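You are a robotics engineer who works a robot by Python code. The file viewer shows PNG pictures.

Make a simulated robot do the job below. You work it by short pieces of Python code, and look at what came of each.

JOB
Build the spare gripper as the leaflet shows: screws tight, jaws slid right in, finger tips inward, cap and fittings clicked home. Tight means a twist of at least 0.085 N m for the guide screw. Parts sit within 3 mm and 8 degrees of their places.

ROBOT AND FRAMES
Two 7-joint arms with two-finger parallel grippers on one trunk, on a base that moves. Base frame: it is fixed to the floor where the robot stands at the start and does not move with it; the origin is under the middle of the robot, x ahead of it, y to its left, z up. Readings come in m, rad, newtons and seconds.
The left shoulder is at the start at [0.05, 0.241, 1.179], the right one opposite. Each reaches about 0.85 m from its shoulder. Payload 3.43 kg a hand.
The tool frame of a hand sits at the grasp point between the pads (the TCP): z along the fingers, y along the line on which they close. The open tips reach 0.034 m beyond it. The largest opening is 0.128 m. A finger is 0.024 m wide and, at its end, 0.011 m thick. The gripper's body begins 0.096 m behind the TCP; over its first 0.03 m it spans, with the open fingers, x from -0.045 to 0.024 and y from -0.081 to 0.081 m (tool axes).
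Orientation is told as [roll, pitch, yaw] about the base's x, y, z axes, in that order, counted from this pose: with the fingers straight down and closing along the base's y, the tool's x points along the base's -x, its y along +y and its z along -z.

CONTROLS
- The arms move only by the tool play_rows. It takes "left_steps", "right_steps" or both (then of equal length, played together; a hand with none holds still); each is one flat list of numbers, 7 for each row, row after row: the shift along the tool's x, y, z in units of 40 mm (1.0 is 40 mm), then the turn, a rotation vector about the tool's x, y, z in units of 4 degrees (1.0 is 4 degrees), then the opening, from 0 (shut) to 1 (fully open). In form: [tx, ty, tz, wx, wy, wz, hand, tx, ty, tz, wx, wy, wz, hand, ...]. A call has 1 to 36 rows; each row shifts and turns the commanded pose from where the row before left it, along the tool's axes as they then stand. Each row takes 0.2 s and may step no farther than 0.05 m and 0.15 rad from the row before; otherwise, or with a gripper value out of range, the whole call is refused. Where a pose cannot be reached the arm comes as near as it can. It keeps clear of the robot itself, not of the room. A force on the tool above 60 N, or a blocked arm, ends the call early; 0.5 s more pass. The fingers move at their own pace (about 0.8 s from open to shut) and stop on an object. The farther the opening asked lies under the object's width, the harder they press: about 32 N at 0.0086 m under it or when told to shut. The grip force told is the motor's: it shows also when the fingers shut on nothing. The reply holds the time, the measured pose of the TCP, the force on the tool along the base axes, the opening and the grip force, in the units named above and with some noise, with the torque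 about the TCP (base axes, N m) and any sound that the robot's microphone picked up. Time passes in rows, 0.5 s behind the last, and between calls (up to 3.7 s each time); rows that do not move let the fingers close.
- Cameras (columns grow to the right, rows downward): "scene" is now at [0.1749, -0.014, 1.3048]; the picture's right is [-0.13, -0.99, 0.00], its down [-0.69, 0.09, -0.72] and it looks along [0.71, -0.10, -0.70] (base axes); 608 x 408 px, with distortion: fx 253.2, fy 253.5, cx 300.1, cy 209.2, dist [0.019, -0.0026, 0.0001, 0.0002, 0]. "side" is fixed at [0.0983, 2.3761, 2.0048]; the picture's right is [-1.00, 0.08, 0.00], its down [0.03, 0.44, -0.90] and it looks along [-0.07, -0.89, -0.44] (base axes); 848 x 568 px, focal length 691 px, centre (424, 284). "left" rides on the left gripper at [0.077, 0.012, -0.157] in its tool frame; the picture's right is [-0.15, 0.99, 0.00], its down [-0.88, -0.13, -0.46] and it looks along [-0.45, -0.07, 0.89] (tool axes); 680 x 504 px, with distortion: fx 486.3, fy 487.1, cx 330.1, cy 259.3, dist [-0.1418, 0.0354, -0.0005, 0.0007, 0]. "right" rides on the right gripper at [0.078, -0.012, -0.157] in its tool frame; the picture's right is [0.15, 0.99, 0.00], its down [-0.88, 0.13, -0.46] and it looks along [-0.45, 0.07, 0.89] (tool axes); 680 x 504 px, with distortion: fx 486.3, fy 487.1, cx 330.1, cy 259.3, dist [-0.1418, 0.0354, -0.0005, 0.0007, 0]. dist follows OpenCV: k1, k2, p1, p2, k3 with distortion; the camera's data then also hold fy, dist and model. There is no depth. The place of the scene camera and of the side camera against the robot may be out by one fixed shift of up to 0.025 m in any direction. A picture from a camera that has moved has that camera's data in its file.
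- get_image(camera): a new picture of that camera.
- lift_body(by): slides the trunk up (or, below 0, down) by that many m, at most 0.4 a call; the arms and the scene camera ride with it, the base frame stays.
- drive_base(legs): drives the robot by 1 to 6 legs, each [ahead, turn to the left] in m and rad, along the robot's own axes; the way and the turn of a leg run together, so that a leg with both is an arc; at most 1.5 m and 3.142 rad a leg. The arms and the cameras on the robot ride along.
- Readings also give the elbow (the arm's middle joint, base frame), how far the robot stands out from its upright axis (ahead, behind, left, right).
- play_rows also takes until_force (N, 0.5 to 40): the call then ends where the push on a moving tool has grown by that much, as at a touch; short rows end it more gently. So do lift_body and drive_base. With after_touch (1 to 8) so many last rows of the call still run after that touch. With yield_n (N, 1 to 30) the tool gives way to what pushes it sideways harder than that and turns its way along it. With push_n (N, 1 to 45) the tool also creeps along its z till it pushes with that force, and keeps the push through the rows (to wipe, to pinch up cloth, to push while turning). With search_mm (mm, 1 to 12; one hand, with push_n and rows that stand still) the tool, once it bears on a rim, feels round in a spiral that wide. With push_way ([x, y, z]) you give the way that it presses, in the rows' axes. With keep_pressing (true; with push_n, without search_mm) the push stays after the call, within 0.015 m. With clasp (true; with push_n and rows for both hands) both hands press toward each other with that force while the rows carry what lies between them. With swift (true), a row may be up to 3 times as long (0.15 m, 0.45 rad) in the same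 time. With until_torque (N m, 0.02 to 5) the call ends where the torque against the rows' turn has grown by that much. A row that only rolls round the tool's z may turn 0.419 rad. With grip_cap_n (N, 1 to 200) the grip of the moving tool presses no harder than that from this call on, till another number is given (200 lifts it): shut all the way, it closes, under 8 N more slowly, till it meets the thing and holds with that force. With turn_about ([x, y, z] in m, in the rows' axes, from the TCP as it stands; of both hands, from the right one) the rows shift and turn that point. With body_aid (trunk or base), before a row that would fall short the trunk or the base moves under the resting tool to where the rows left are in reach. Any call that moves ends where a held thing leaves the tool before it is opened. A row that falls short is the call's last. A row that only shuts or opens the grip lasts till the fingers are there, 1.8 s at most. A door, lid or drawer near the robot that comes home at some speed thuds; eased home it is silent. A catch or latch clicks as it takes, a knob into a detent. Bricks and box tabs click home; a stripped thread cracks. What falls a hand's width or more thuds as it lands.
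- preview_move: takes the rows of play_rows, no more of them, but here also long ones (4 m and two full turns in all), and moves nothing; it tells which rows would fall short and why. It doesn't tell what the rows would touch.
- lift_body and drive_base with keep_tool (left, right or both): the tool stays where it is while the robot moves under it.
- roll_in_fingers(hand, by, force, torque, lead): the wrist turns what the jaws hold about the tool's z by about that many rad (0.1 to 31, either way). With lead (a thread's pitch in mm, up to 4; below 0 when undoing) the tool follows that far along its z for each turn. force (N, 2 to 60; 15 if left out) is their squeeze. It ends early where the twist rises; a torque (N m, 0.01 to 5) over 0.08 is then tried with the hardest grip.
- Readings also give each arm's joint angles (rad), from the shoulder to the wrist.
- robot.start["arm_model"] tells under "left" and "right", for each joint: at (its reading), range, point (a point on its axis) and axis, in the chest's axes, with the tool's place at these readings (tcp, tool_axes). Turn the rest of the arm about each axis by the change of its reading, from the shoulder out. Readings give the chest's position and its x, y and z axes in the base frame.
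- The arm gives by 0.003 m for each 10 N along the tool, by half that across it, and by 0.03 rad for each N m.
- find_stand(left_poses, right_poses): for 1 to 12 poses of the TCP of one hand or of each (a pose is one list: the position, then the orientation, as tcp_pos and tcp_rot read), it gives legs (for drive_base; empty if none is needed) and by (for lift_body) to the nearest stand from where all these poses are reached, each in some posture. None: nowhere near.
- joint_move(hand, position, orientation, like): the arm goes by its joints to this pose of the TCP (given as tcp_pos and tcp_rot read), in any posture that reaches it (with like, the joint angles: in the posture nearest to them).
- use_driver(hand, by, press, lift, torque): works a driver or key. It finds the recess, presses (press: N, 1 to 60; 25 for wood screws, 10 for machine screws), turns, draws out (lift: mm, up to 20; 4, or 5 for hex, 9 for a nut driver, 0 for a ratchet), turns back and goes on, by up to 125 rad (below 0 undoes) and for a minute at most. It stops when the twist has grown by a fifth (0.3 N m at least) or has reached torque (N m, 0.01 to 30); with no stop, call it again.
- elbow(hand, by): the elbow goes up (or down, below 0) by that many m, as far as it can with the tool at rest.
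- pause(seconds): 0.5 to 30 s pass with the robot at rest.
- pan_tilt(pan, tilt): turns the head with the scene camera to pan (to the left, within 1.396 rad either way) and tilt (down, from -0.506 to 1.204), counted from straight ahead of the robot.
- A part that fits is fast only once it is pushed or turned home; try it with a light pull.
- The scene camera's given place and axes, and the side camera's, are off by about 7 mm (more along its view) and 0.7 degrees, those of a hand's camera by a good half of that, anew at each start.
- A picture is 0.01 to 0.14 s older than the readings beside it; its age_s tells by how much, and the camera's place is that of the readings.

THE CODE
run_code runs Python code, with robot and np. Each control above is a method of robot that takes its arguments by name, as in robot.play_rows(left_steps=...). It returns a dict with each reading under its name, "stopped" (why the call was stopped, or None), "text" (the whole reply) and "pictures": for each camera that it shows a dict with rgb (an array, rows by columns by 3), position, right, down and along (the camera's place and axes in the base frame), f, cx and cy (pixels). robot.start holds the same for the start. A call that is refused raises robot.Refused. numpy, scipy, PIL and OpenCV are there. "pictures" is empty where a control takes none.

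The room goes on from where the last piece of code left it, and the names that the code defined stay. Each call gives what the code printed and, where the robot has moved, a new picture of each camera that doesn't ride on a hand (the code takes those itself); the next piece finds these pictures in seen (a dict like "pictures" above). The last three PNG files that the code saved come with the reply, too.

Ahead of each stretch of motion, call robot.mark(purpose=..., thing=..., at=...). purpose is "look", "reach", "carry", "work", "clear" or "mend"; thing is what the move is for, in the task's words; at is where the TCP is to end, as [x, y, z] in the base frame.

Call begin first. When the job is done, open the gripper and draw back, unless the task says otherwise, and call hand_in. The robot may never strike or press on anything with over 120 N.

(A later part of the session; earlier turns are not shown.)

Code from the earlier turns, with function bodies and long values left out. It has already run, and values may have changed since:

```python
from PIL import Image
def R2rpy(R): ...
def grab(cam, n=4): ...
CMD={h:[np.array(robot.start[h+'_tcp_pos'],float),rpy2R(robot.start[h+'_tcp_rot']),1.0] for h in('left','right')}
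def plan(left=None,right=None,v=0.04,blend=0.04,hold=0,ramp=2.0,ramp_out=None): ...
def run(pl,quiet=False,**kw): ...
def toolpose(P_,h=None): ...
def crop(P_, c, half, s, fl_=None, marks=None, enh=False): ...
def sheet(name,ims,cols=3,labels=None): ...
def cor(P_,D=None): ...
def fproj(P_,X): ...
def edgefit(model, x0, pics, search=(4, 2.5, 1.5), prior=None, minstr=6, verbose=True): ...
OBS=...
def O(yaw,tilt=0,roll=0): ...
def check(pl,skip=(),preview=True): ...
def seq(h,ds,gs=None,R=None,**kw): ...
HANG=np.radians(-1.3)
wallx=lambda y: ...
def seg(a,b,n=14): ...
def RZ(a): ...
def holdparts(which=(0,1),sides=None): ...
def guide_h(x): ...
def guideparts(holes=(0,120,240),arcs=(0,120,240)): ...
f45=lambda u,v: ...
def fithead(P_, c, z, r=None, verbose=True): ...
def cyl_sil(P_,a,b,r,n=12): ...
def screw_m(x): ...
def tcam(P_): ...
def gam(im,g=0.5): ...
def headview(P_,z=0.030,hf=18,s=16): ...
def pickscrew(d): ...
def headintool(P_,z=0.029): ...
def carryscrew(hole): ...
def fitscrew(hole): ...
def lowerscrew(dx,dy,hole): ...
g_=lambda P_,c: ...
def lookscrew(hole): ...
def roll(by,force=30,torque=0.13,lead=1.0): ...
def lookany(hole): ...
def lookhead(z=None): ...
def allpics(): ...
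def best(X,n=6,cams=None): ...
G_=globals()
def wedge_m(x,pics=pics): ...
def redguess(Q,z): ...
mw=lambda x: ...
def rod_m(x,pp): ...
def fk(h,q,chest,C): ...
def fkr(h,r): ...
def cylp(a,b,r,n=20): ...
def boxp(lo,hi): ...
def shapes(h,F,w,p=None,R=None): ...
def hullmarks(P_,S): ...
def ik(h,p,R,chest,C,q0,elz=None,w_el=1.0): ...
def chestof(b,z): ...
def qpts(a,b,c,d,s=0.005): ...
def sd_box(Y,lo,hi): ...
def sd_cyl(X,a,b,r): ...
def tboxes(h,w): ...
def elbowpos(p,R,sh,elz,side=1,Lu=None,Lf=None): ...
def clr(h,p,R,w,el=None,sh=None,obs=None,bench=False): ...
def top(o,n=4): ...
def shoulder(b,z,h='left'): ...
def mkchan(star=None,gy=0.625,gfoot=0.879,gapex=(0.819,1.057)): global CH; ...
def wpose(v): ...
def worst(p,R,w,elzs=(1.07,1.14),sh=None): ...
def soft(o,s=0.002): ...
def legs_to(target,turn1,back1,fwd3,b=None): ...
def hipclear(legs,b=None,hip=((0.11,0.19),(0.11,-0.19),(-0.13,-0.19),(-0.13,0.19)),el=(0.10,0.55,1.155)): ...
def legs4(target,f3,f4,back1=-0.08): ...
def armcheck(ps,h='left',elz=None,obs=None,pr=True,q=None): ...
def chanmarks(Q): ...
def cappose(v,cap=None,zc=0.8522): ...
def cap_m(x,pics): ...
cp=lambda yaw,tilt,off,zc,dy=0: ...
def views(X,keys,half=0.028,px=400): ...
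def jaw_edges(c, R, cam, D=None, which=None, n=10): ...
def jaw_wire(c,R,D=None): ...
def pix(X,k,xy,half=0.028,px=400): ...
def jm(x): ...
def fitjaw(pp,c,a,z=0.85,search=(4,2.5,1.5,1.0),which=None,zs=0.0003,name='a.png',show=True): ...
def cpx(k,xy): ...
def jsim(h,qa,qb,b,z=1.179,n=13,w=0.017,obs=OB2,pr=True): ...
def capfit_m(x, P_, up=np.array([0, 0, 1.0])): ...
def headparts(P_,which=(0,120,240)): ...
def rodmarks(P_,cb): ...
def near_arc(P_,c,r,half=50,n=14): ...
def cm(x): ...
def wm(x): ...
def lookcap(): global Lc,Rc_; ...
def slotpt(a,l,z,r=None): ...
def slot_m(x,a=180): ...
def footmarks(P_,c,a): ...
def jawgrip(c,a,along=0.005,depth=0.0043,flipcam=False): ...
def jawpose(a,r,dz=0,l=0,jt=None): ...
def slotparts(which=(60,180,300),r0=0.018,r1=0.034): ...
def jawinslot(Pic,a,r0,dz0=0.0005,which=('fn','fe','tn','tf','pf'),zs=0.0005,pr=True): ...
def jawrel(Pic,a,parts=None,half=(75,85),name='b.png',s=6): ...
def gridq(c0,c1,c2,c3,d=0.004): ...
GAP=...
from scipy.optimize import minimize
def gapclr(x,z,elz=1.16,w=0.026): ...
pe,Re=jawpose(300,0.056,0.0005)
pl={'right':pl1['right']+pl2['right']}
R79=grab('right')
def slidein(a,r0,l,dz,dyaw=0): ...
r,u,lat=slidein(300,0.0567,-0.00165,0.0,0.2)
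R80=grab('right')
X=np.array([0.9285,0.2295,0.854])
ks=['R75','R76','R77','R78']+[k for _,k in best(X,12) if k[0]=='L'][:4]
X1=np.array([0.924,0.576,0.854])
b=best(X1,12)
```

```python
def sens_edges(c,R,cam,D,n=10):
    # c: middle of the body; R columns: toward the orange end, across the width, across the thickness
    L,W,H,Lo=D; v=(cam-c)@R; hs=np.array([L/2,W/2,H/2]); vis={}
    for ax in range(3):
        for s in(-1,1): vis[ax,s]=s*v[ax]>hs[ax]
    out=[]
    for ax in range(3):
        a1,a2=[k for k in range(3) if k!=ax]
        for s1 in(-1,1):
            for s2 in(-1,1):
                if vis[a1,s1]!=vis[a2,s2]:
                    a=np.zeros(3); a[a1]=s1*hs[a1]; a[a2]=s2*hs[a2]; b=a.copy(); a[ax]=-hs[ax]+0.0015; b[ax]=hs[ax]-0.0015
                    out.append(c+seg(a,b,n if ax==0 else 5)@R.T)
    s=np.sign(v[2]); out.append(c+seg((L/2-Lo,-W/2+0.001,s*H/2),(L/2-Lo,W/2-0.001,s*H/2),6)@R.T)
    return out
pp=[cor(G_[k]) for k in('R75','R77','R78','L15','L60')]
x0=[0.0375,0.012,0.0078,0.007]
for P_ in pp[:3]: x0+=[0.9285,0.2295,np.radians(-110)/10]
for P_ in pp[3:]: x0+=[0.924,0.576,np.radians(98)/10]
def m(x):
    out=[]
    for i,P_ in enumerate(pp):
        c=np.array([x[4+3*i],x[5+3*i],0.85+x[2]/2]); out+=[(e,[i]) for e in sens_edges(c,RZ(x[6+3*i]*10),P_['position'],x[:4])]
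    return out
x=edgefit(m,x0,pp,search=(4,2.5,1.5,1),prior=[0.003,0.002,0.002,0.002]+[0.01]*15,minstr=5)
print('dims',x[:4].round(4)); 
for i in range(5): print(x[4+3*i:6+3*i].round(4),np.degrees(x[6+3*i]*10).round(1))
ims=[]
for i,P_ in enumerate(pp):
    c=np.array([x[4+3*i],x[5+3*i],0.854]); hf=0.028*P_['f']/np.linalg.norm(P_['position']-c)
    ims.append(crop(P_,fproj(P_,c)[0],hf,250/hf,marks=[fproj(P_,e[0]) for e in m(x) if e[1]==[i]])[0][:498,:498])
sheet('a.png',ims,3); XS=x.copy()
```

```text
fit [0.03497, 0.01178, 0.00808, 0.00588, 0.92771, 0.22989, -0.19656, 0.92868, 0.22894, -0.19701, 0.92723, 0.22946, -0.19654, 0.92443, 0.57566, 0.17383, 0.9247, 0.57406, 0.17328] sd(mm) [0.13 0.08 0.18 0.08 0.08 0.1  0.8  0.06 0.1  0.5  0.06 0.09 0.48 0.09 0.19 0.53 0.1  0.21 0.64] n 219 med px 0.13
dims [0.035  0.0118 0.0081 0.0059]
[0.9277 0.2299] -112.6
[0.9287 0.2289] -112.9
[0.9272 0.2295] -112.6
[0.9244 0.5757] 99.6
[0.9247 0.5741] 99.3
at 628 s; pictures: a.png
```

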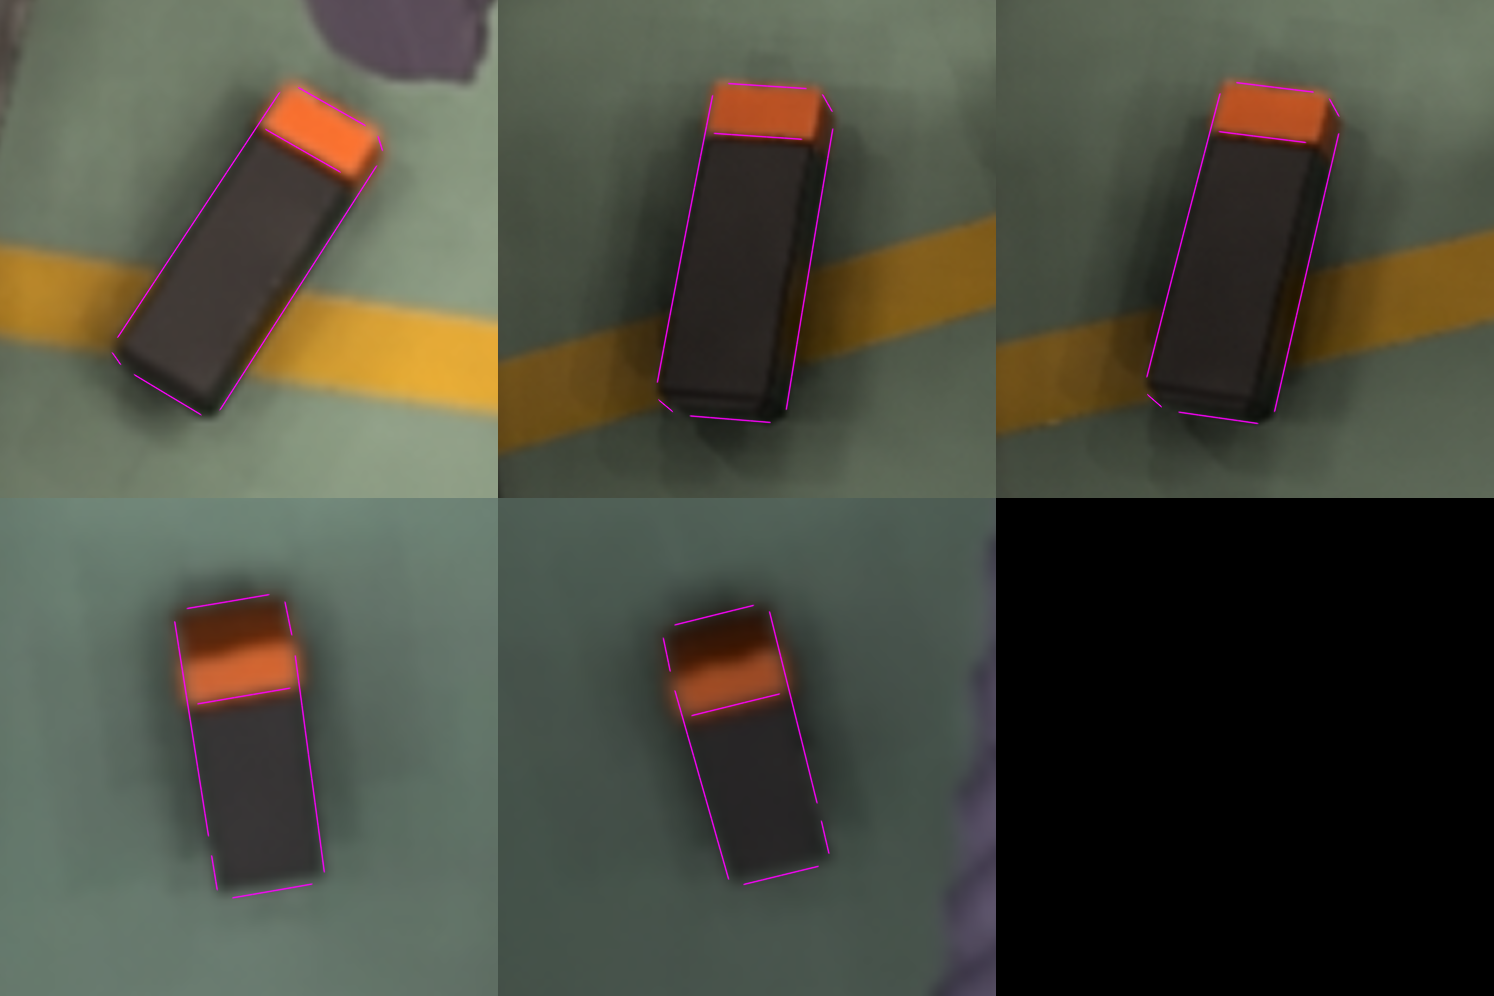

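```python
SD=(0.035,0.0118,0.0081,0.0059); cS2=np.array([0.9279,0.2294,0.854]); aS2=-112.7; cS1=np.array([0.9245,0.575,0.854]); aS1=99.5
GAP['spareg']=gridq((0.772,0.09,0.85),(0.95,0.09,0.85),(0.89,0.09,1.056),(0.888,0.09,1.056),0.006)
def s2pose(v):
    s,t,dy,tilt,roll=v; yaw=aS2+90+dy; R=O(yaw,-tilt,roll); Z=RZ(np.radians(yaw))
    tip=cS2*[1,1,0]+Z@np.array([-t,s,0])+[0,0,0.851+0.012*np.sin(np.radians(abs(tilt)))+0.04*np.sin(np.radians(abs(roll)))]
    return tip-R[:,2]*0.034,R,0.035+2*abs(s)+0.012
def s2clr(v,elz=1.17):
    p,R,w=s2pose(v); return clr('right',p,R,w,np.array([0.62,0.095,elz]),np.array([0.322,0.188,1.176]),obs=GAP)
print(O(0,-10)[:,2],O(0,0,5)[:,2])
res=[]
for s in(0,0.005,0.01,0.015,0.02):
  for dy in(0,5,8):
    for roll in(0,2,-2):
      bb=max(((min(s2clr((s,0.005,dy,tl,roll)).values()),tl) for tl in(4,6,8,10,12,15,20,25)))
      res.append((round(bb[0]*1e3,1),s,dy,roll,bb[1]))
for x in sorted(res,reverse=True)[:25]: print(x,top(s2clr((x[1],0.005,x[2],x[4],x[3])),4))
```

```text
[ 0.1736  0.     -0.9848] [ 0.      0.0872 -0.9962]
(np.float64(10.1), 0.015, 8, 2, 10) [('body/spare', 10.1), ('motor/wall', 10.1), ('tip+/wall', 11.9), ('cam/star', 13.0)]
(np.float64(10.1), 0.01, 8, 0, 10) [('motor/wall', 10.1), ('cam/star', 10.8), ('body/spare', 11.2), ('tip+/wall', 13.9)]
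(np.float64(8.8), 0.005, 8, -2, 10) [('cam/star', 8.8), ('motor/wall', 10.1), ('body/spare', 12.1), ('wrist/star', 13.5)]
(np.float64(8.1), 0.02, 8, 2, 10) [('cam/star', 8.1), ('motor/wall', 9.0), ('tip+/wall', 9.6), ('fin+/wall', 13.3)]
(np.float64(8.1), 0.005, 5, 0, 10) [('body/spare', 8.1), ('cam/star', 8.8), ('motor/wall', 10.3), ('tip+/wall', 14.0)]
(np.float64(7.1), 0, 8, -2, 10) [('body/spare', 7.1), ('motor/wall', 11.3), ('cam/star', 13.7), ('wrist/star', 16.7)]
(np.float64(7.0), 0.01, 5, 2, 10) [('body/spare', 7.0), ('motor/wall', 10.2), ('cam/star', 10.9), ('tip+/wall', 11.4)]
(np.float64(6.7), 0, 5, -2, 10) [('cam/star', 6.7), ('body/spare', 8.9), ('motor/wall', 10.3), ('brk/star', 14.3)]
(np.float64(6.4), 0.005, 8, 0, 8) [('body/spare', 6.4), ('motor/wall', 6.7), ('tip+/wall', 16.1), ('cam/star', 17.2)]
(np.float64(6.1), 0.015, 5, 2, 10) [('cam/star', 6.1), ('tip+/wall', 8.6), ('motor/wall', 8.8), ('body/spare', 11.9)]
(np.float64(6.0), 0.015, 8, 0, 10) [('cam/star', 6.0), ('motor/wall', 9.0), ('tip+/wall', 11.6), ('wrist/star', 12.9)]
(np.float64(5.4), 0.01, 8, 2, 8) [('body/spare', 5.4), ('motor/wall', 6.7), ('tip+/wall', 14.0), ('fin+/wall', 16.8)]
(np.float64(4.8), 0.005, 0, 2, 8) [('body/spare', 4.8), ('motor/wall', 6.0), ('cam/star', 6.7), ('tip+/wall', 10.6)]
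(np.float64(4.4), 0.01, 8, -2, 8) [('motor/wall', 4.4), ('cam/star', 5.2), ('tip+/wall', 13.6), ('body/wall', 15.1)]
(np.float64(4.3), 0.01, 5, 0, 8) [('motor/wall', 4.3), ('cam/star', 5.7), ('tip+/wall', 11.1), ('body/wall', 12.9)]
(np.float64(4.3), 0, 0, 0, 8) [('cam/star', 4.3), ('body/spare', 5.9), ('motor/wall', 6.1), ('body/wall', 10.8)]
(np.float64(3.3), 0.005, 5, -2, 8) [('cam/star', 3.3), ('motor/wall', 4.4), ('body/wall', 12.8), ('tip+/wall', 13.7)]
(np.float64(3.3), 0, 5, 0, 8) [('body/spare', 3.3), ('motor/wall', 7.2), ('cam/star', 15.4), ('body/wall', 15.8)]
(np.float64(2.9), 0.02, 5, 2, 8) [('motor/wall', 2.9), ('cam/star', 3.2), ('tip+/wall', 5.7), ('fin+/wall', 8.2)]
(np.float64(2.7), 0.02, 8, 0, 8) [('cam/star', 2.7), ('motor/wall', 3.2), ('tip+/wall', 9.2), ('fin+/wall', 11.7)]
(np.float64(2.4), 0.005, 8, 2, 25) [('flange/star', 2.4), ('body/spare', 3.7), ('wrist/star', 4.2), ('cam/star', 14.2)]
(np.float64(2.4), 0.005, 5, 2, 10) [('body/spare', 2.4), ('motor/wall', 11.7), ('tip+/wall', 14.2), ('cam/star', 15.7)]
(np.float64(2.2), 0.01, 0, 2, 8) [('cam/star', 2.2), ('motor/wall', 4.2), ('tip+/wall', 6.9), ('fin+/wall', 8.9)]
(np.float64(1.6), 0, 8, 0, 10) [('body/spare', 1.6), ('motor/wall', 12.5), ('tip+/wall', 18.5), ('cam/star', 20.6)]
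(np.float64(1.6), 0, 5, 2, 25) [('flange/star', 1.6), ('body/spare', 2.0), ('wrist/star', 3.5), ('cam/star', 10.3)]
at 628 s; pictures: none, as the robot has not moved
```

```python
v2=(0.01,0.005,8,10,0); pS,RS,wS=s2pose(v2); print(pS,np.degrees(R2rpy(RS)),wS)
def gp(x,z): return np.array([x[0],x[1],z]),O(x[2]*1000,x[3]*1000,x[4]*1000)
def gclr(x,z,w=wS):
    p,R=gp(x,z); return clr('right',p,R,w,np.array([0.62,0.095,1.17+(z-0.89)*0.4]),np.array([0.322,0.188,1.176]),obs=GAP)
x=np.array([pS[0],pS[1],-0.0147,-0.010,0.]); D2={}
for z in(0.895,0.905,0.92,0.94,0.96,0.98,1.0,1.02,1.04):
    xp=x.copy(); wt=120 if z<0.9 else 25
    so=minimize(lambda x:soft(gclr(x,z))+wt*((x-xp)**2*[1,1,1,3,6]).sum(),x,method='Nelder-Mead',options=dict(xatol=2e-4,fatol=1e-5,initial_simplex=x+np.vstack([np.zeros(5),np.eye(5)*0.003])))
    x=so.x; D2[z]=x.copy(); print(z,x[:2].round(4),(x[2:]*1000).round(1),top(gclr(x,z),5))
```

```text
[0.9199 0.2418 0.8866] [  0.  -10.  -14.7] 0.067
0.895 [0.9191 0.2429] [-13.2 -10.3  -0.2] [('body/spare', 10.6), ('motor/wall', 11.8), ('cam/star', 12.8), ('wrist/star', 15.3), ('tip+/wall', 15.6)]
0.905 [0.9171 0.2464] [-9.1 -9.7 -0.8] [('body/spare', 12.6), ('motor/wall', 13.7), ('wrist/star', 14.3), ('cam/star', 17.0), ('brk/star', 18.2)]
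0.92 [0.9146 0.2497] [-5.3 -8.5 -1.4] [('body/spare', 15.0), ('motor/wall', 15.3), ('wrist/star', 15.9), ('brk/star', 20.3), ('flange/star', 21.1)]
0.94 [0.9127 0.2532] [-2.8 -8.8 -1.8] [('body/spare', 17.9), ('motor/wall', 18.5), ('flange/star', 19.7), ('brk/star', 20.6), ('cam/star', 22.6)]
0.96 [0.9114 0.2559] [-1.  -8.6 -1.6] [('body/spare', 19.1), ('motor/wall', 20.4), ('flange/star', 20.9), ('brk/star', 21.2), ('cam/star', 23.6)]
0.98 [0.9099 0.2583] [-1.  -8.4 -1.8] [('body/spare', 21.5), ('motor/wall', 21.5), ('flange/star', 22.1), ('cam/star', 24.6), ('body/star', 25.0)]
1.0 [0.9084 0.2612] [-1.2 -9.1 -2.3] [('motor/wall', 24.2), ('body/spare', 25.0), ('body/star', 25.1), ('flange/star', 31.0), ('fin-/spare', 32.3)]
1.02 [0.9075 0.262 ] [-1.2 -9.5 -2.4] [('motor/wall', 25.9), ('body/star', 26.6), ('body/spare', 28.0), ('fin-/spare', 32.5), ('tip+/wall', 36.8)]
1.04 [0.9068 0.2621] [ -1.1 -10.1  -2.4] [('motor/wall', 27.6), ('body/star', 29.8), ('fin-/spare', 31.7), ('tip+/wall', 37.2), ('tip-/wall', 37.7)]
at 628 s; pictures: none, as the robot has not moved
```

```python
p0=CMD['right'][0].copy(); Rc=CMD['right'][1].copy()
g1=0.0168/0.128; gS=wS/0.128; gn=0.03/0.128
rel_=[(p0+u*0.0012,Rc,0),(p0+u*0.002,Rc,g1),(p0+u*0.002,Rc,g1),(p0+u*0.002,Rc,g1)]
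sv=CMD['right']; CMD['right']=list(rel_[-1]); q0=rel_[-1][0]
def dp(z,g): p,R=gp(D2[z],z); return (p,R,g)
pl=plan(right=[(q0+[0,0,0.05],Rc,g1),(np.array([0.66,0.0,1.035]),O(-42,-5),gn),(np.array([0.745,0.215,1.048]),O(-10,-10),gn),(np.array([0.80,0.236,1.048]),O(-3,-10),gn),(np.array([0.865,0.242,1.048]),O(-1,-10,-1),gn),dp(1.04,0.04/0.128),dp(1.0,0.055/0.128)],v=0.04,blend=0.025,hold=1)
CMD['right']=sv
o=armcheck(rel_+pl['right'],'right',elz=1.19,obs=dict(GAP,rod=OBS['rod']),pr=False)
for (p,R,g),x in zip(rel_+pl['right'],o): print(p.round(3),round(g*128),x[1],x[3][:2],x[4])
check({'right':rel_+pl['right']})
```

```text
[ 0.594 -0.138  0.962] 0 0.0 [('tip-/rod', 7.3), ('tip+/rod', 7.3)] [1.42, 1.81, -1.4, 1.74, -1.53, 1.59, -2.07]
[ 0.594 -0.139  0.962] 17 0.0 [('tip-/rod', 9.9), ('tip+/rod', 12.1)] [1.42, 1.81, -1.39, 1.73, -1.53, 1.59, -2.07]
[ 0.594 -0.139  0.962] 17 0.0 [('tip-/rod', 9.9), ('tip+/rod', 12.1)] [1.42, 1.81, -1.39, 1.73, -1.53, 1.59, -2.07]
[ 0.594 -0.139  0.962] 17 0.0 [('tip-/rod', 9.9), ('tip+/rod', 12.1)] [1.42, 1.81, -1.39, 1.73, -1.53, 1.59, -2.07]
[ 0.594 -0.139  0.971] 17 0.0 [('tip-/rod', 9.9), ('tip+/rod', 12.1)] [1.43, 1.8, -1.37, 1.73, -1.53, 1.63, -2.07]
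[ 0.595 -0.137  0.998] 17 0.0 [('tip-/rod', 19.5), ('tip+/rod', 21.1)] [1.44, 1.79, -1.3, 1.72, -1.52, 1.72, -2.07]
[ 0.605 -0.115  1.016] 19 0.0 [('tip-/rod', 34.5), ('tip+/rod', 43.4)] [1.44, 1.76, -1.23, 1.77, -1.52, 1.76, -2.04]
[ 0.621 -0.081  1.021] 22 0.0 [('tip-/rod', 47.8), ('fin-/rod', 72.0)] [1.4, 1.7, -1.16, 1.84, -1.52, 1.77, -1.99]
[ 0.638 -0.047  1.027] 26 0.0 [('tip-/rod', 74.9), ('fin-/rod', 92.1)] [1.24, 1.63, -0.98, 1.89, -1.52, 1.79, -1.95]
[ 0.654 -0.013  1.033] 29 0.0 [('flange/spare', 244.8), ('fore/rod', 247.6)] [1.72, 1.54, -1.43, 1.93, -1.54, 1.81, -1.91]
[0.669 0.022 1.036] 30 0.0 [('flange/spare', 232.8), ('elbow/rod', 236.5)] [1.73, 1.45, -1.43, 1.96, -1.53, 1.81, -1.89]
[0.683 0.057 1.038] 30 0.0 [('elbow/rod', 221.5), ('flange/spare', 224.6)] [1.66, 1.36, -1.35, 1.97, -1.54, 1.81, -1.87]
[0.697 0.092 1.041] 30 0.0 [('elbow/rod', 208.5), ('flange/spare', 216.7)] [1.63, 1.25, -1.32, 1.97, -1.55, 1.81, -1.86]
[0.711 0.128 1.043] 30 0.0 [('flange/star', 197.2), ('elbow/rod', 199.3)] [1.61, 1.15, -1.3, 1.96, -1.57, 1.81, -1.87]
[0.725 0.163 1.045] 30 0.0 [('tip+/spare', 105.2), ('fin+/star', 109.8)] [1.61, 1.04, -1.28, 1.93, -1.59, 1.81, -1.89]
[0.739 0.198 1.047] 30 0.0 [('tip+/star', 72.1), ('fin+/star', 72.8)] [1.6, 0.93, -1.28, 1.88, -1.62, 1.81, -1.92]
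[0.764 0.222 1.048] 30 0.0 [('fin+/star', 41.2), ('tip+/star', 42.9)] [1.6, 0.83, -1.28, 1.78, -1.65, 1.8, -2.01]
[0.8   0.234 1.048] 30 0.0 [('fin+/star', 22.6), ('tip+/star', 28.2)] [1.6, 0.73, -1.28, 1.61, -1.69, 1.78, -2.16]
[0.838 0.239 1.048] 30 0.0 [('fin+/star', 16.6), ('body/star', 30.7)] [1.59, 0.64, -1.28, 1.42, -1.74, 1.77, -2.29]
[0.874 0.247 1.046] 32 0.0 [('fin+/star', 11.7), ('body/star', 21.5)] [1.59, 0.52, -1.26, 1.21, -1.81, 1.76, -2.4]
[0.903 0.26  1.035] 41 0.0 [('body/star', 24.8), ('motor/wall', 30.7)] [1.59, 0.4, -1.27, 1.01, -1.87, 1.73, -2.49]
[0.908 0.261 1.01 ] 51 0.0 [('motor/wall', 25.0), ('body/spare', 25.4)] [1.6, 0.4, -1.38, 0.98, -1.8, 1.65, -2.49]
[0.908 0.261 1.   ] 55 0.0 [('motor/wall', 24.2), ('body/spare', 25.0)] [1.6, 0.4, -1.42, 0.98, -1.77, 1.62, -2.48]
[0.908 0.261 1.   ] 55 0.0 [('motor/wall', 24.2), ('body/spare', 25.0)] [1.6, 0.4, -1.42, 0.98, -1.77, 1.62, -2.48]
right 24 rows; min clearance [(7.0, 'star', 6, 19), (7.3, 'rod', 7, 0), (9.9, 'rod', 7, 1)]
every row is in reach
at 628 s; pictures: scene, side
```

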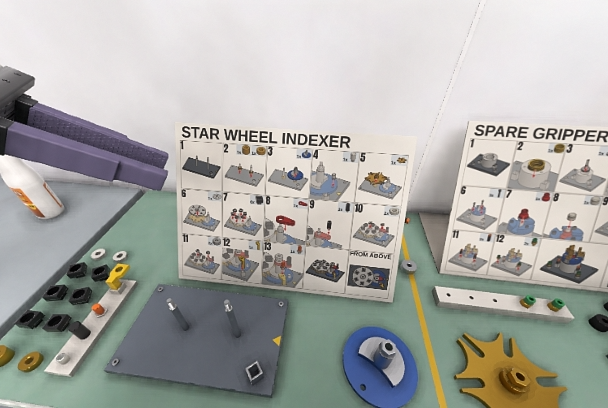

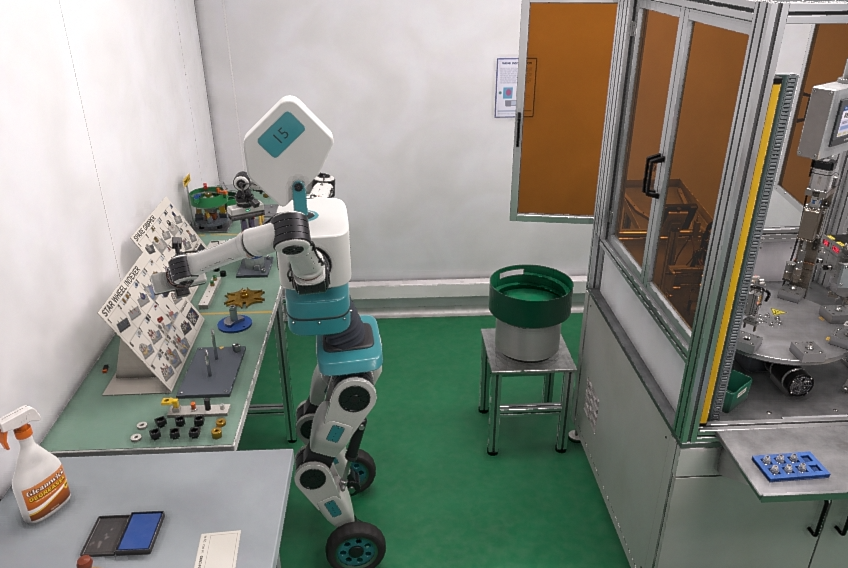

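```python
sv=CMD['right']; CMD['right']=list(rel_[-1])
pl=plan(right=[(q0+[0,0,0.05],Rc,g1),(np.array([0.66,0.0,1.035]),O(-42,-5),gn),(np.array([0.745,0.215,1.048]),O(-10,-10),gn),(np.array([0.80,0.234,1.048]),O(-3,-10),gn),(np.array([0.882,0.237,1.048]),O(-1,-10,-1),gn),dp(1.02,0.042/0.128),dp(1.0,0.052/0.128)],v=0.04,blend=0.025,ramp_out=0.8)
CMD['right']=list(pl['right'][-1])
pl2=plan(right=[dp(0.96,gS),dp(0.94,gS),dp(0.92,gS)],v=0.02,blend=0.01,hold=1,ramp=0.01)
CMD['right']=sv
rows=rel_+pl['right']+pl2['right']
o=armcheck(rows,'right',elz=1.19,obs=dict(GAP,rod=OBS['rod']),pr=False)
print([x[3][0] for x in o[15:]]); print([round(np.linalg.norm(rows[i+1][0]-rows[i][0])*1e3) for i in range(len(rows)-1)])
if min(x[3][0][1] for x in o[10:])>13:
    robot.mark(purpose='clear',thing='jaw',at=(q0+[0,0,0.04]).tolist())
    r=run({'right':rows[:6]})
    R81=grab('right',2); G_['R81']=R81
    robot.mark(purpose='reach',thing='sensor',at=pS.tolist())
    r=run({'right':rows[6:]})
    print(r['right_joint angles'],r['right_elbow'])
    R82=grab('right'); G_['R82']=R82
    Q=cor(R82)
    marks=[fproj(Q,seg((0.693,0.29,0.85),(0.841,0.29,1.114),30)),fproj(Q,seg((0.772,0.18,0.85),(0.92,0.18,1.113),30)),fproj(Q,seg((wallx(0.15),0.15,0.85),(wallx(0.35),0.35,0.85),30))]+[fproj(Q,e) for e in sens_edges(cS2,RZ(np.radians(aS2)),Q['position'],SD)]
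    marks=[m_[m_[:,0]>-1000] for m_ in marks]; marks=[m_ for m_ in marks if len(m_)>1]
    Image.fromarray(crop(R82,(340,252),(340,252),2,marks=marks)[0]).save('a.png')
    Image.fromarray(crop(R81,(340,200),(200,140),3)[0]).save('b.png')
```

```text
[('tip+/star', 66.8), ('fin+/star', 37.5), ('fin+/star', 23.2), ('fin+/star', 20.3), ('body/star', 18.9), ('body/star', 24.2), ('motor/wall', 24.2), ('flange/star', 21.7), ('body/spare', 20.3), ('body/spare', 18.5), ('body/spare', 17.1), ('body/spare', 15.0), ('body/spare', 15.0)]
[1, 0, 0, 10, 27, 30, 39, 39, 39, 39, 39, 39, 39, 39, 38, 35, 38, 39, 36, 37, 23, 16, 16, 16, 16, 16, 0]
right pos [ 0.5959 -0.1383  0.999 ] rpy [ -0.1  -0.2 -61.2] err mm [ 1.1 -1.   0.1] F [0.2, -0.6, 0.1] T [-0.04, -0.03, -0.01] w 0.0173 gf 0.0
  t 629.5 stopped: None | base [0.2519, 0.4252, 0.071] chest z 1.1787 ["right joints allow a turn about the tool's z of: [5.061, -0.873]", 'stops so far: 3']
right pos [0.9154 0.2488 0.9186] rpy [-1.4 -8.4 -5.5] err mm [ 0.8 -0.9 -1.4] F [0.1, 1.1, -0.7] T [0.0, -0.05, -0.02] w 0.0668 gf 0.0
  t 634.0 stopped: None | base [0.252, 0.4252, 0.071] chest z 1.177 ["right joints allow a turn about the tool's z of: [5.411, -0.524]", 'stops so far: 3']
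[1.52, 0.407, -1.553, 0.923, -1.719, 1.442, -2.443] [0.6216, 0.1054, 1.1644]
at 634 s; pictures: scene, side, a.png, b.png
```

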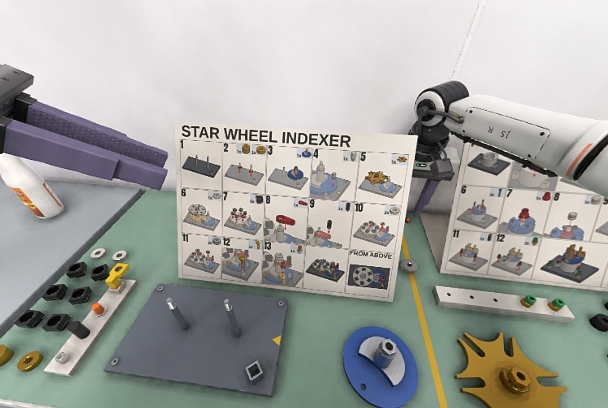

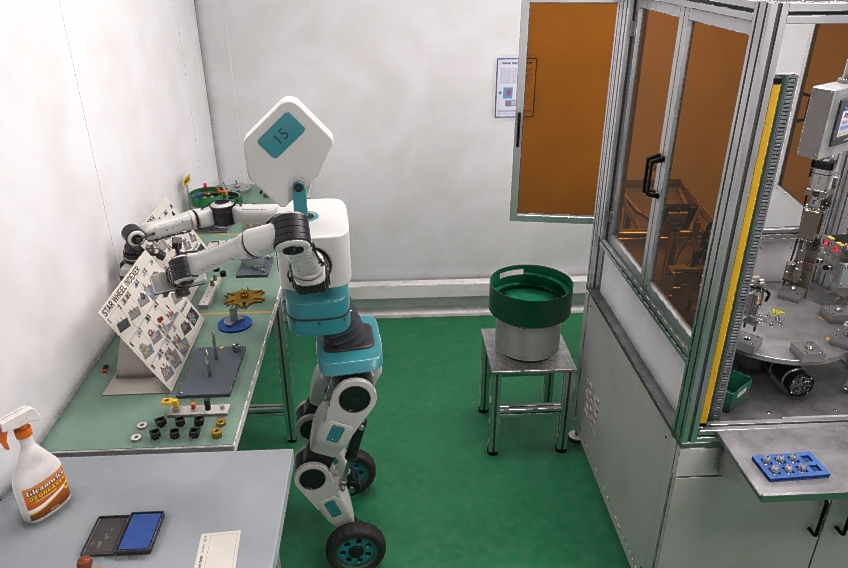

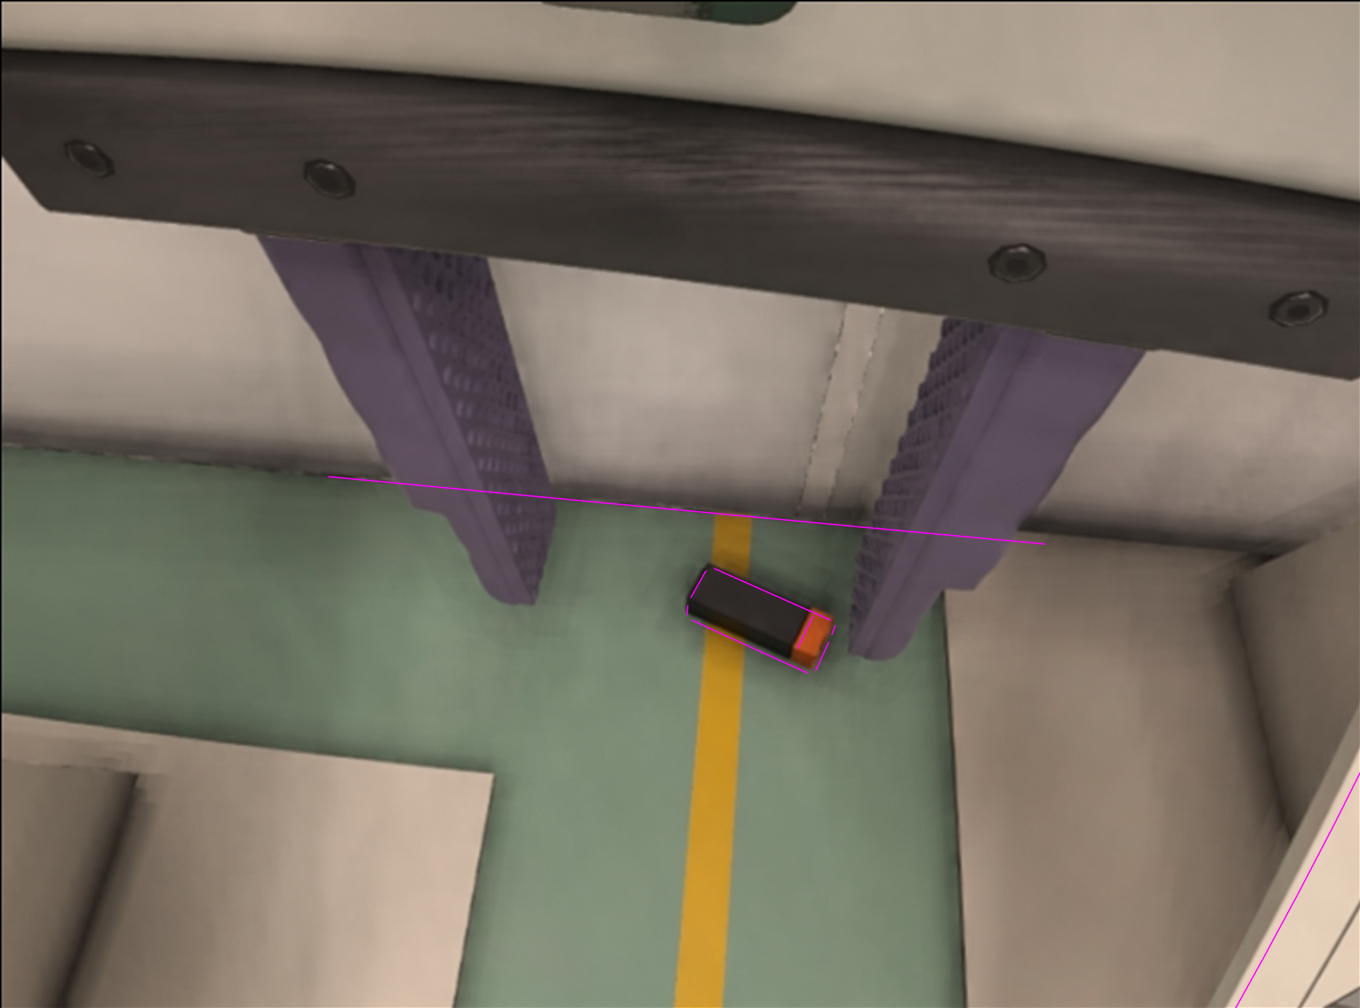

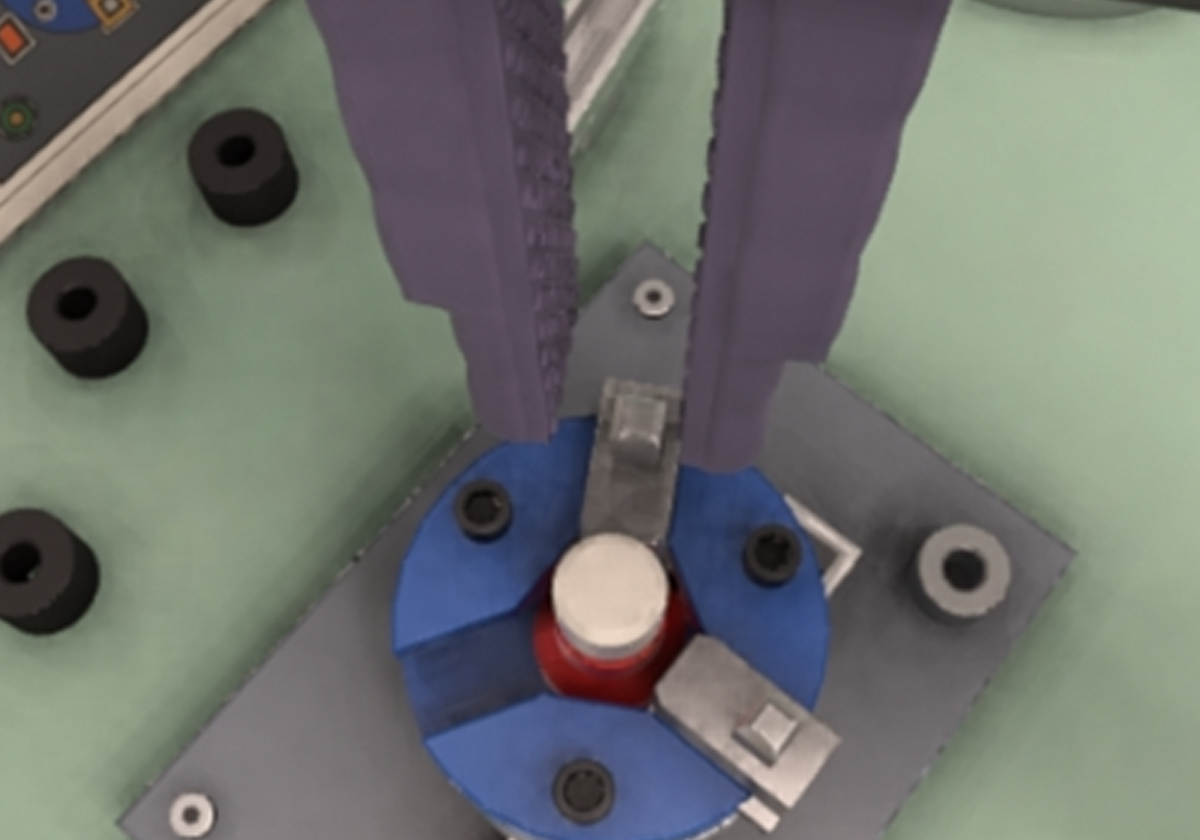

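```python
def fitsens(pp,c,a,name='a.png',search=(4,2.5,1.5,1)):
    m=lambda x:[(e,[i]) for i,P_ in enumerate(pp) for e in sens_edges(np.array([x[0],x[1],0.854]),RZ(x[2]*10),P_['position'],SD)]
    x=edgefit(m,[c[0],c[1],np.radians(a)/10],pp,search=search,minstr=5); c=np.array([x[0],x[1],0.854]); ims=[]
    for i,P_ in enumerate(pp):
        hf=0.04*P_['f']/np.linalg.norm(P_['position']-c)
        ims.append(crop(P_,fproj(P_,c)[0],hf,400/hf,marks=[fproj(P_,e[0]) for e in m(x) if e[1]==[i]])[0][:798,:798])
    sheet(name,ims,min(2,len(ims))); print('sensor',c.round(4),np.degrees(x[2]*10).round(1)); return c,np.degrees(x[2]*10)
c,a=fitsens([cor(R82)],cS2,aS2,name='b.png')
off=CMD['right'][0]-toolpose(R82)[0]; print('off',off)
pS2=pS+(c-cS2)+[off[0],off[1],max(off[2],0.0005)]
pl=plan(right=[dp(0.905,gS),dp(0.895,gS),(pS2,RS,gS)],v=0.011,blend=0.004,hold=1)
o=armcheck(pl['right'],'right',obs=GAP,pr=False); print([x[3][0] for x in o])
if min(x[3][0][1] for x in o)>7.5:
    r=run(pl,until_force=4)
    R83=grab('right'); G_['R83']=R83
    c,a=fitsens([cor(R83)],c,a)
    p,R=toolpose(R83); print('sensor in tool',((c-p)@R).round(4),'tool',p.round(4),np.degrees(R2rpy(R)).round(1))
```

```text
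fit [0.92934, 0.22991, -0.19652] sd(mm) [0.08 0.05 0.63] n 45 med px 0.14
sensor [0.9293 0.2299 0.854 ] -112.6
off [-0.0002  0.0022  0.0022]
[('body/spare', 14.6), ('body/spare', 13.7), ('body/spare', 12.6), ('body/spare', 11.7), ('body/spare', 10.9), ('cam/star', 9.6), ('cam/star', 8.2), ('cam/star', 8.2)]
right pos [0.9207 0.2442 0.8886] rpy [ -0.1 -10.  -14.9] err mm [-0.4 -0.3 -0.2] F [-0.8, -1.2, 0.8] T [0.0, 0.0, 0.02] w 0.0668 gf 0.1
  t 636.1 stopped: None | base [0.2519, 0.4252, 0.071] chest z 1.177 ["right joints allow a turn about the tool's z of: [5.411, -0.698]", 'stops so far: 3']
fit [0.92919, 0.22972, -0.19607] sd(mm) [0.08 0.06 0.64] n 46 med px 0.25
sensor [0.9292 0.2297 0.854 ] -112.3
sensor in tool [-0.0053 -0.0107  0.0363] tool [0.9209 0.2431 0.8888] [ -0.2  -9.9 -14.8]
at 636 s; pictures: scene, side, b.png, a.png
```

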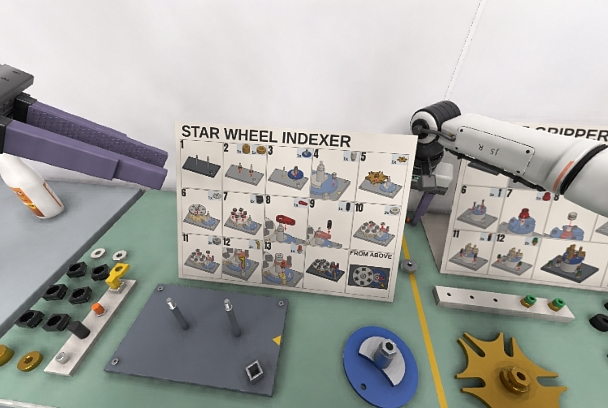

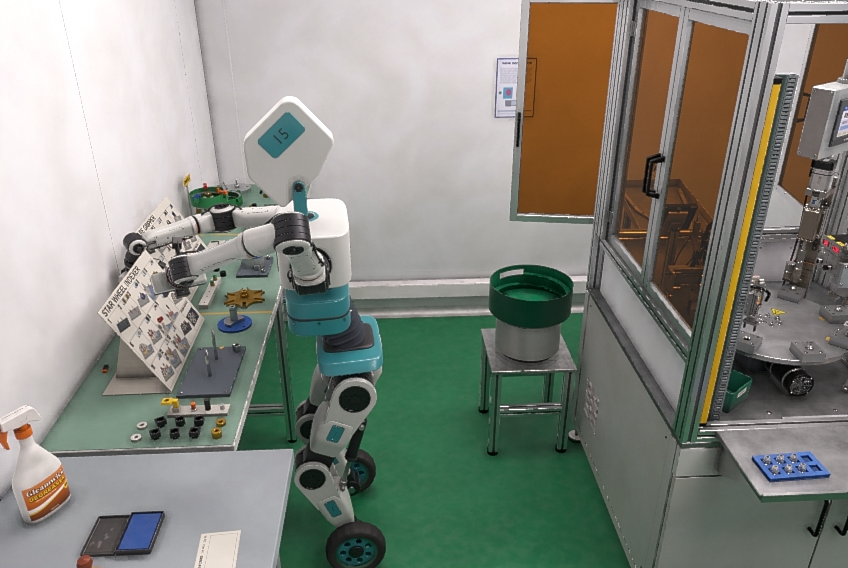

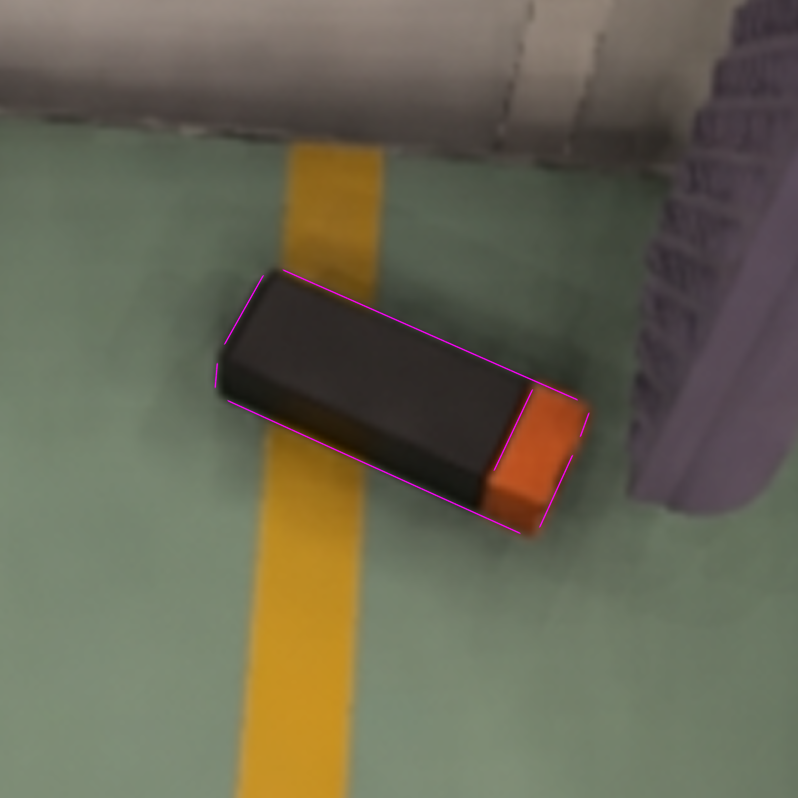

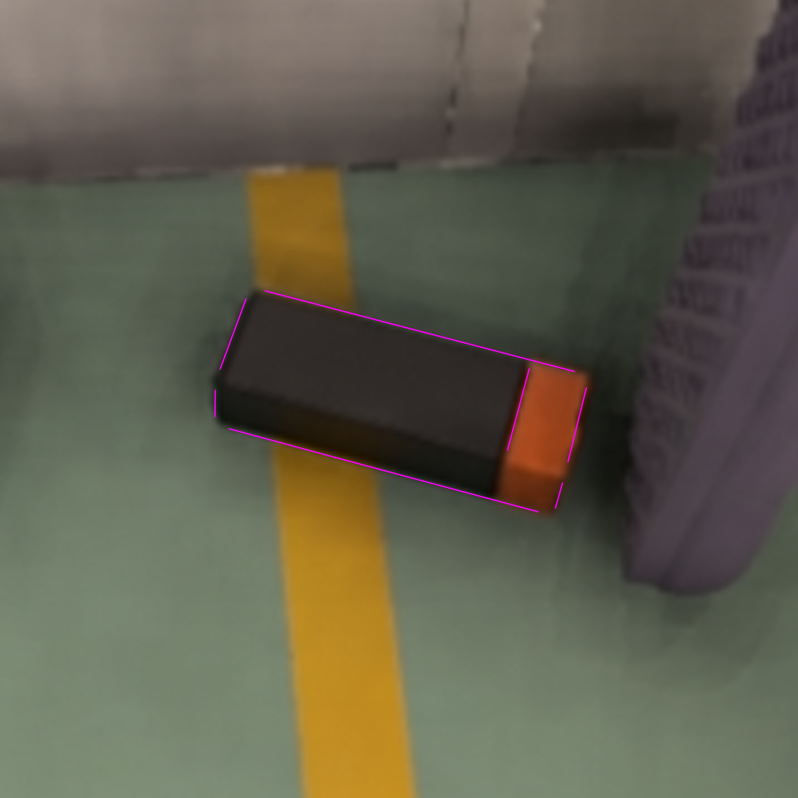

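```python
d=np.array([0.0,-0.001,-0.0027]); robot.mark(purpose='reach',thing='sensor',at=(CMD['right'][0]+d).tolist())
r=seq('right',[d*0.5,d,d,d,d,d,d,d,d,d],gs=[0.064/0.128,0.060/0.128,0.055/0.128,0.05/0.128,0.045/0.128,0.04/0.128,0.036/0.128,0.030/0.128,0.025/0.128,0.025/0.128])
R84=grab('right'); G_['R84']=R84
p,R=toolpose(R84)
c,a=fitsens([cor(R84)],p+R@[-0.0053,0,0.034],-107,search=(6,3,1.5,1))
print('sensor in tool',((c-p)@R).round(4),'tool',p.round(4),np.degrees(R2rpy(R)).round(1))
```

```text
right pos [0.9222 0.2435 0.8866] rpy [ -0.1  -9.9 -14.9] err mm [ 1.1 -0.   0.5] F [0.1, -0.1, -0.6] T [-0.03, -0.02, 0.05] w 0.0351 gf 30.7
  t 638.2 stopped: None | base [0.2519, 0.4252, 0.071] chest z 1.177 ["right joints allow a turn about the tool's z of: [5.411, -0.698]", 'stops so far: 3']
fit [0.93157, 0.23979, -0.19236] sd(mm) [0.08 0.06 0.67] n 44 med px 0.28
sensor [0.9316 0.2398 0.854 ] -110.2
sensor in tool [-0.0047 -0.      0.0337] tool [0.9216 0.2427 0.8864] [ -0.3  -9.9 -14.8]
at 638 s; pictures: scene, side, a.png
```

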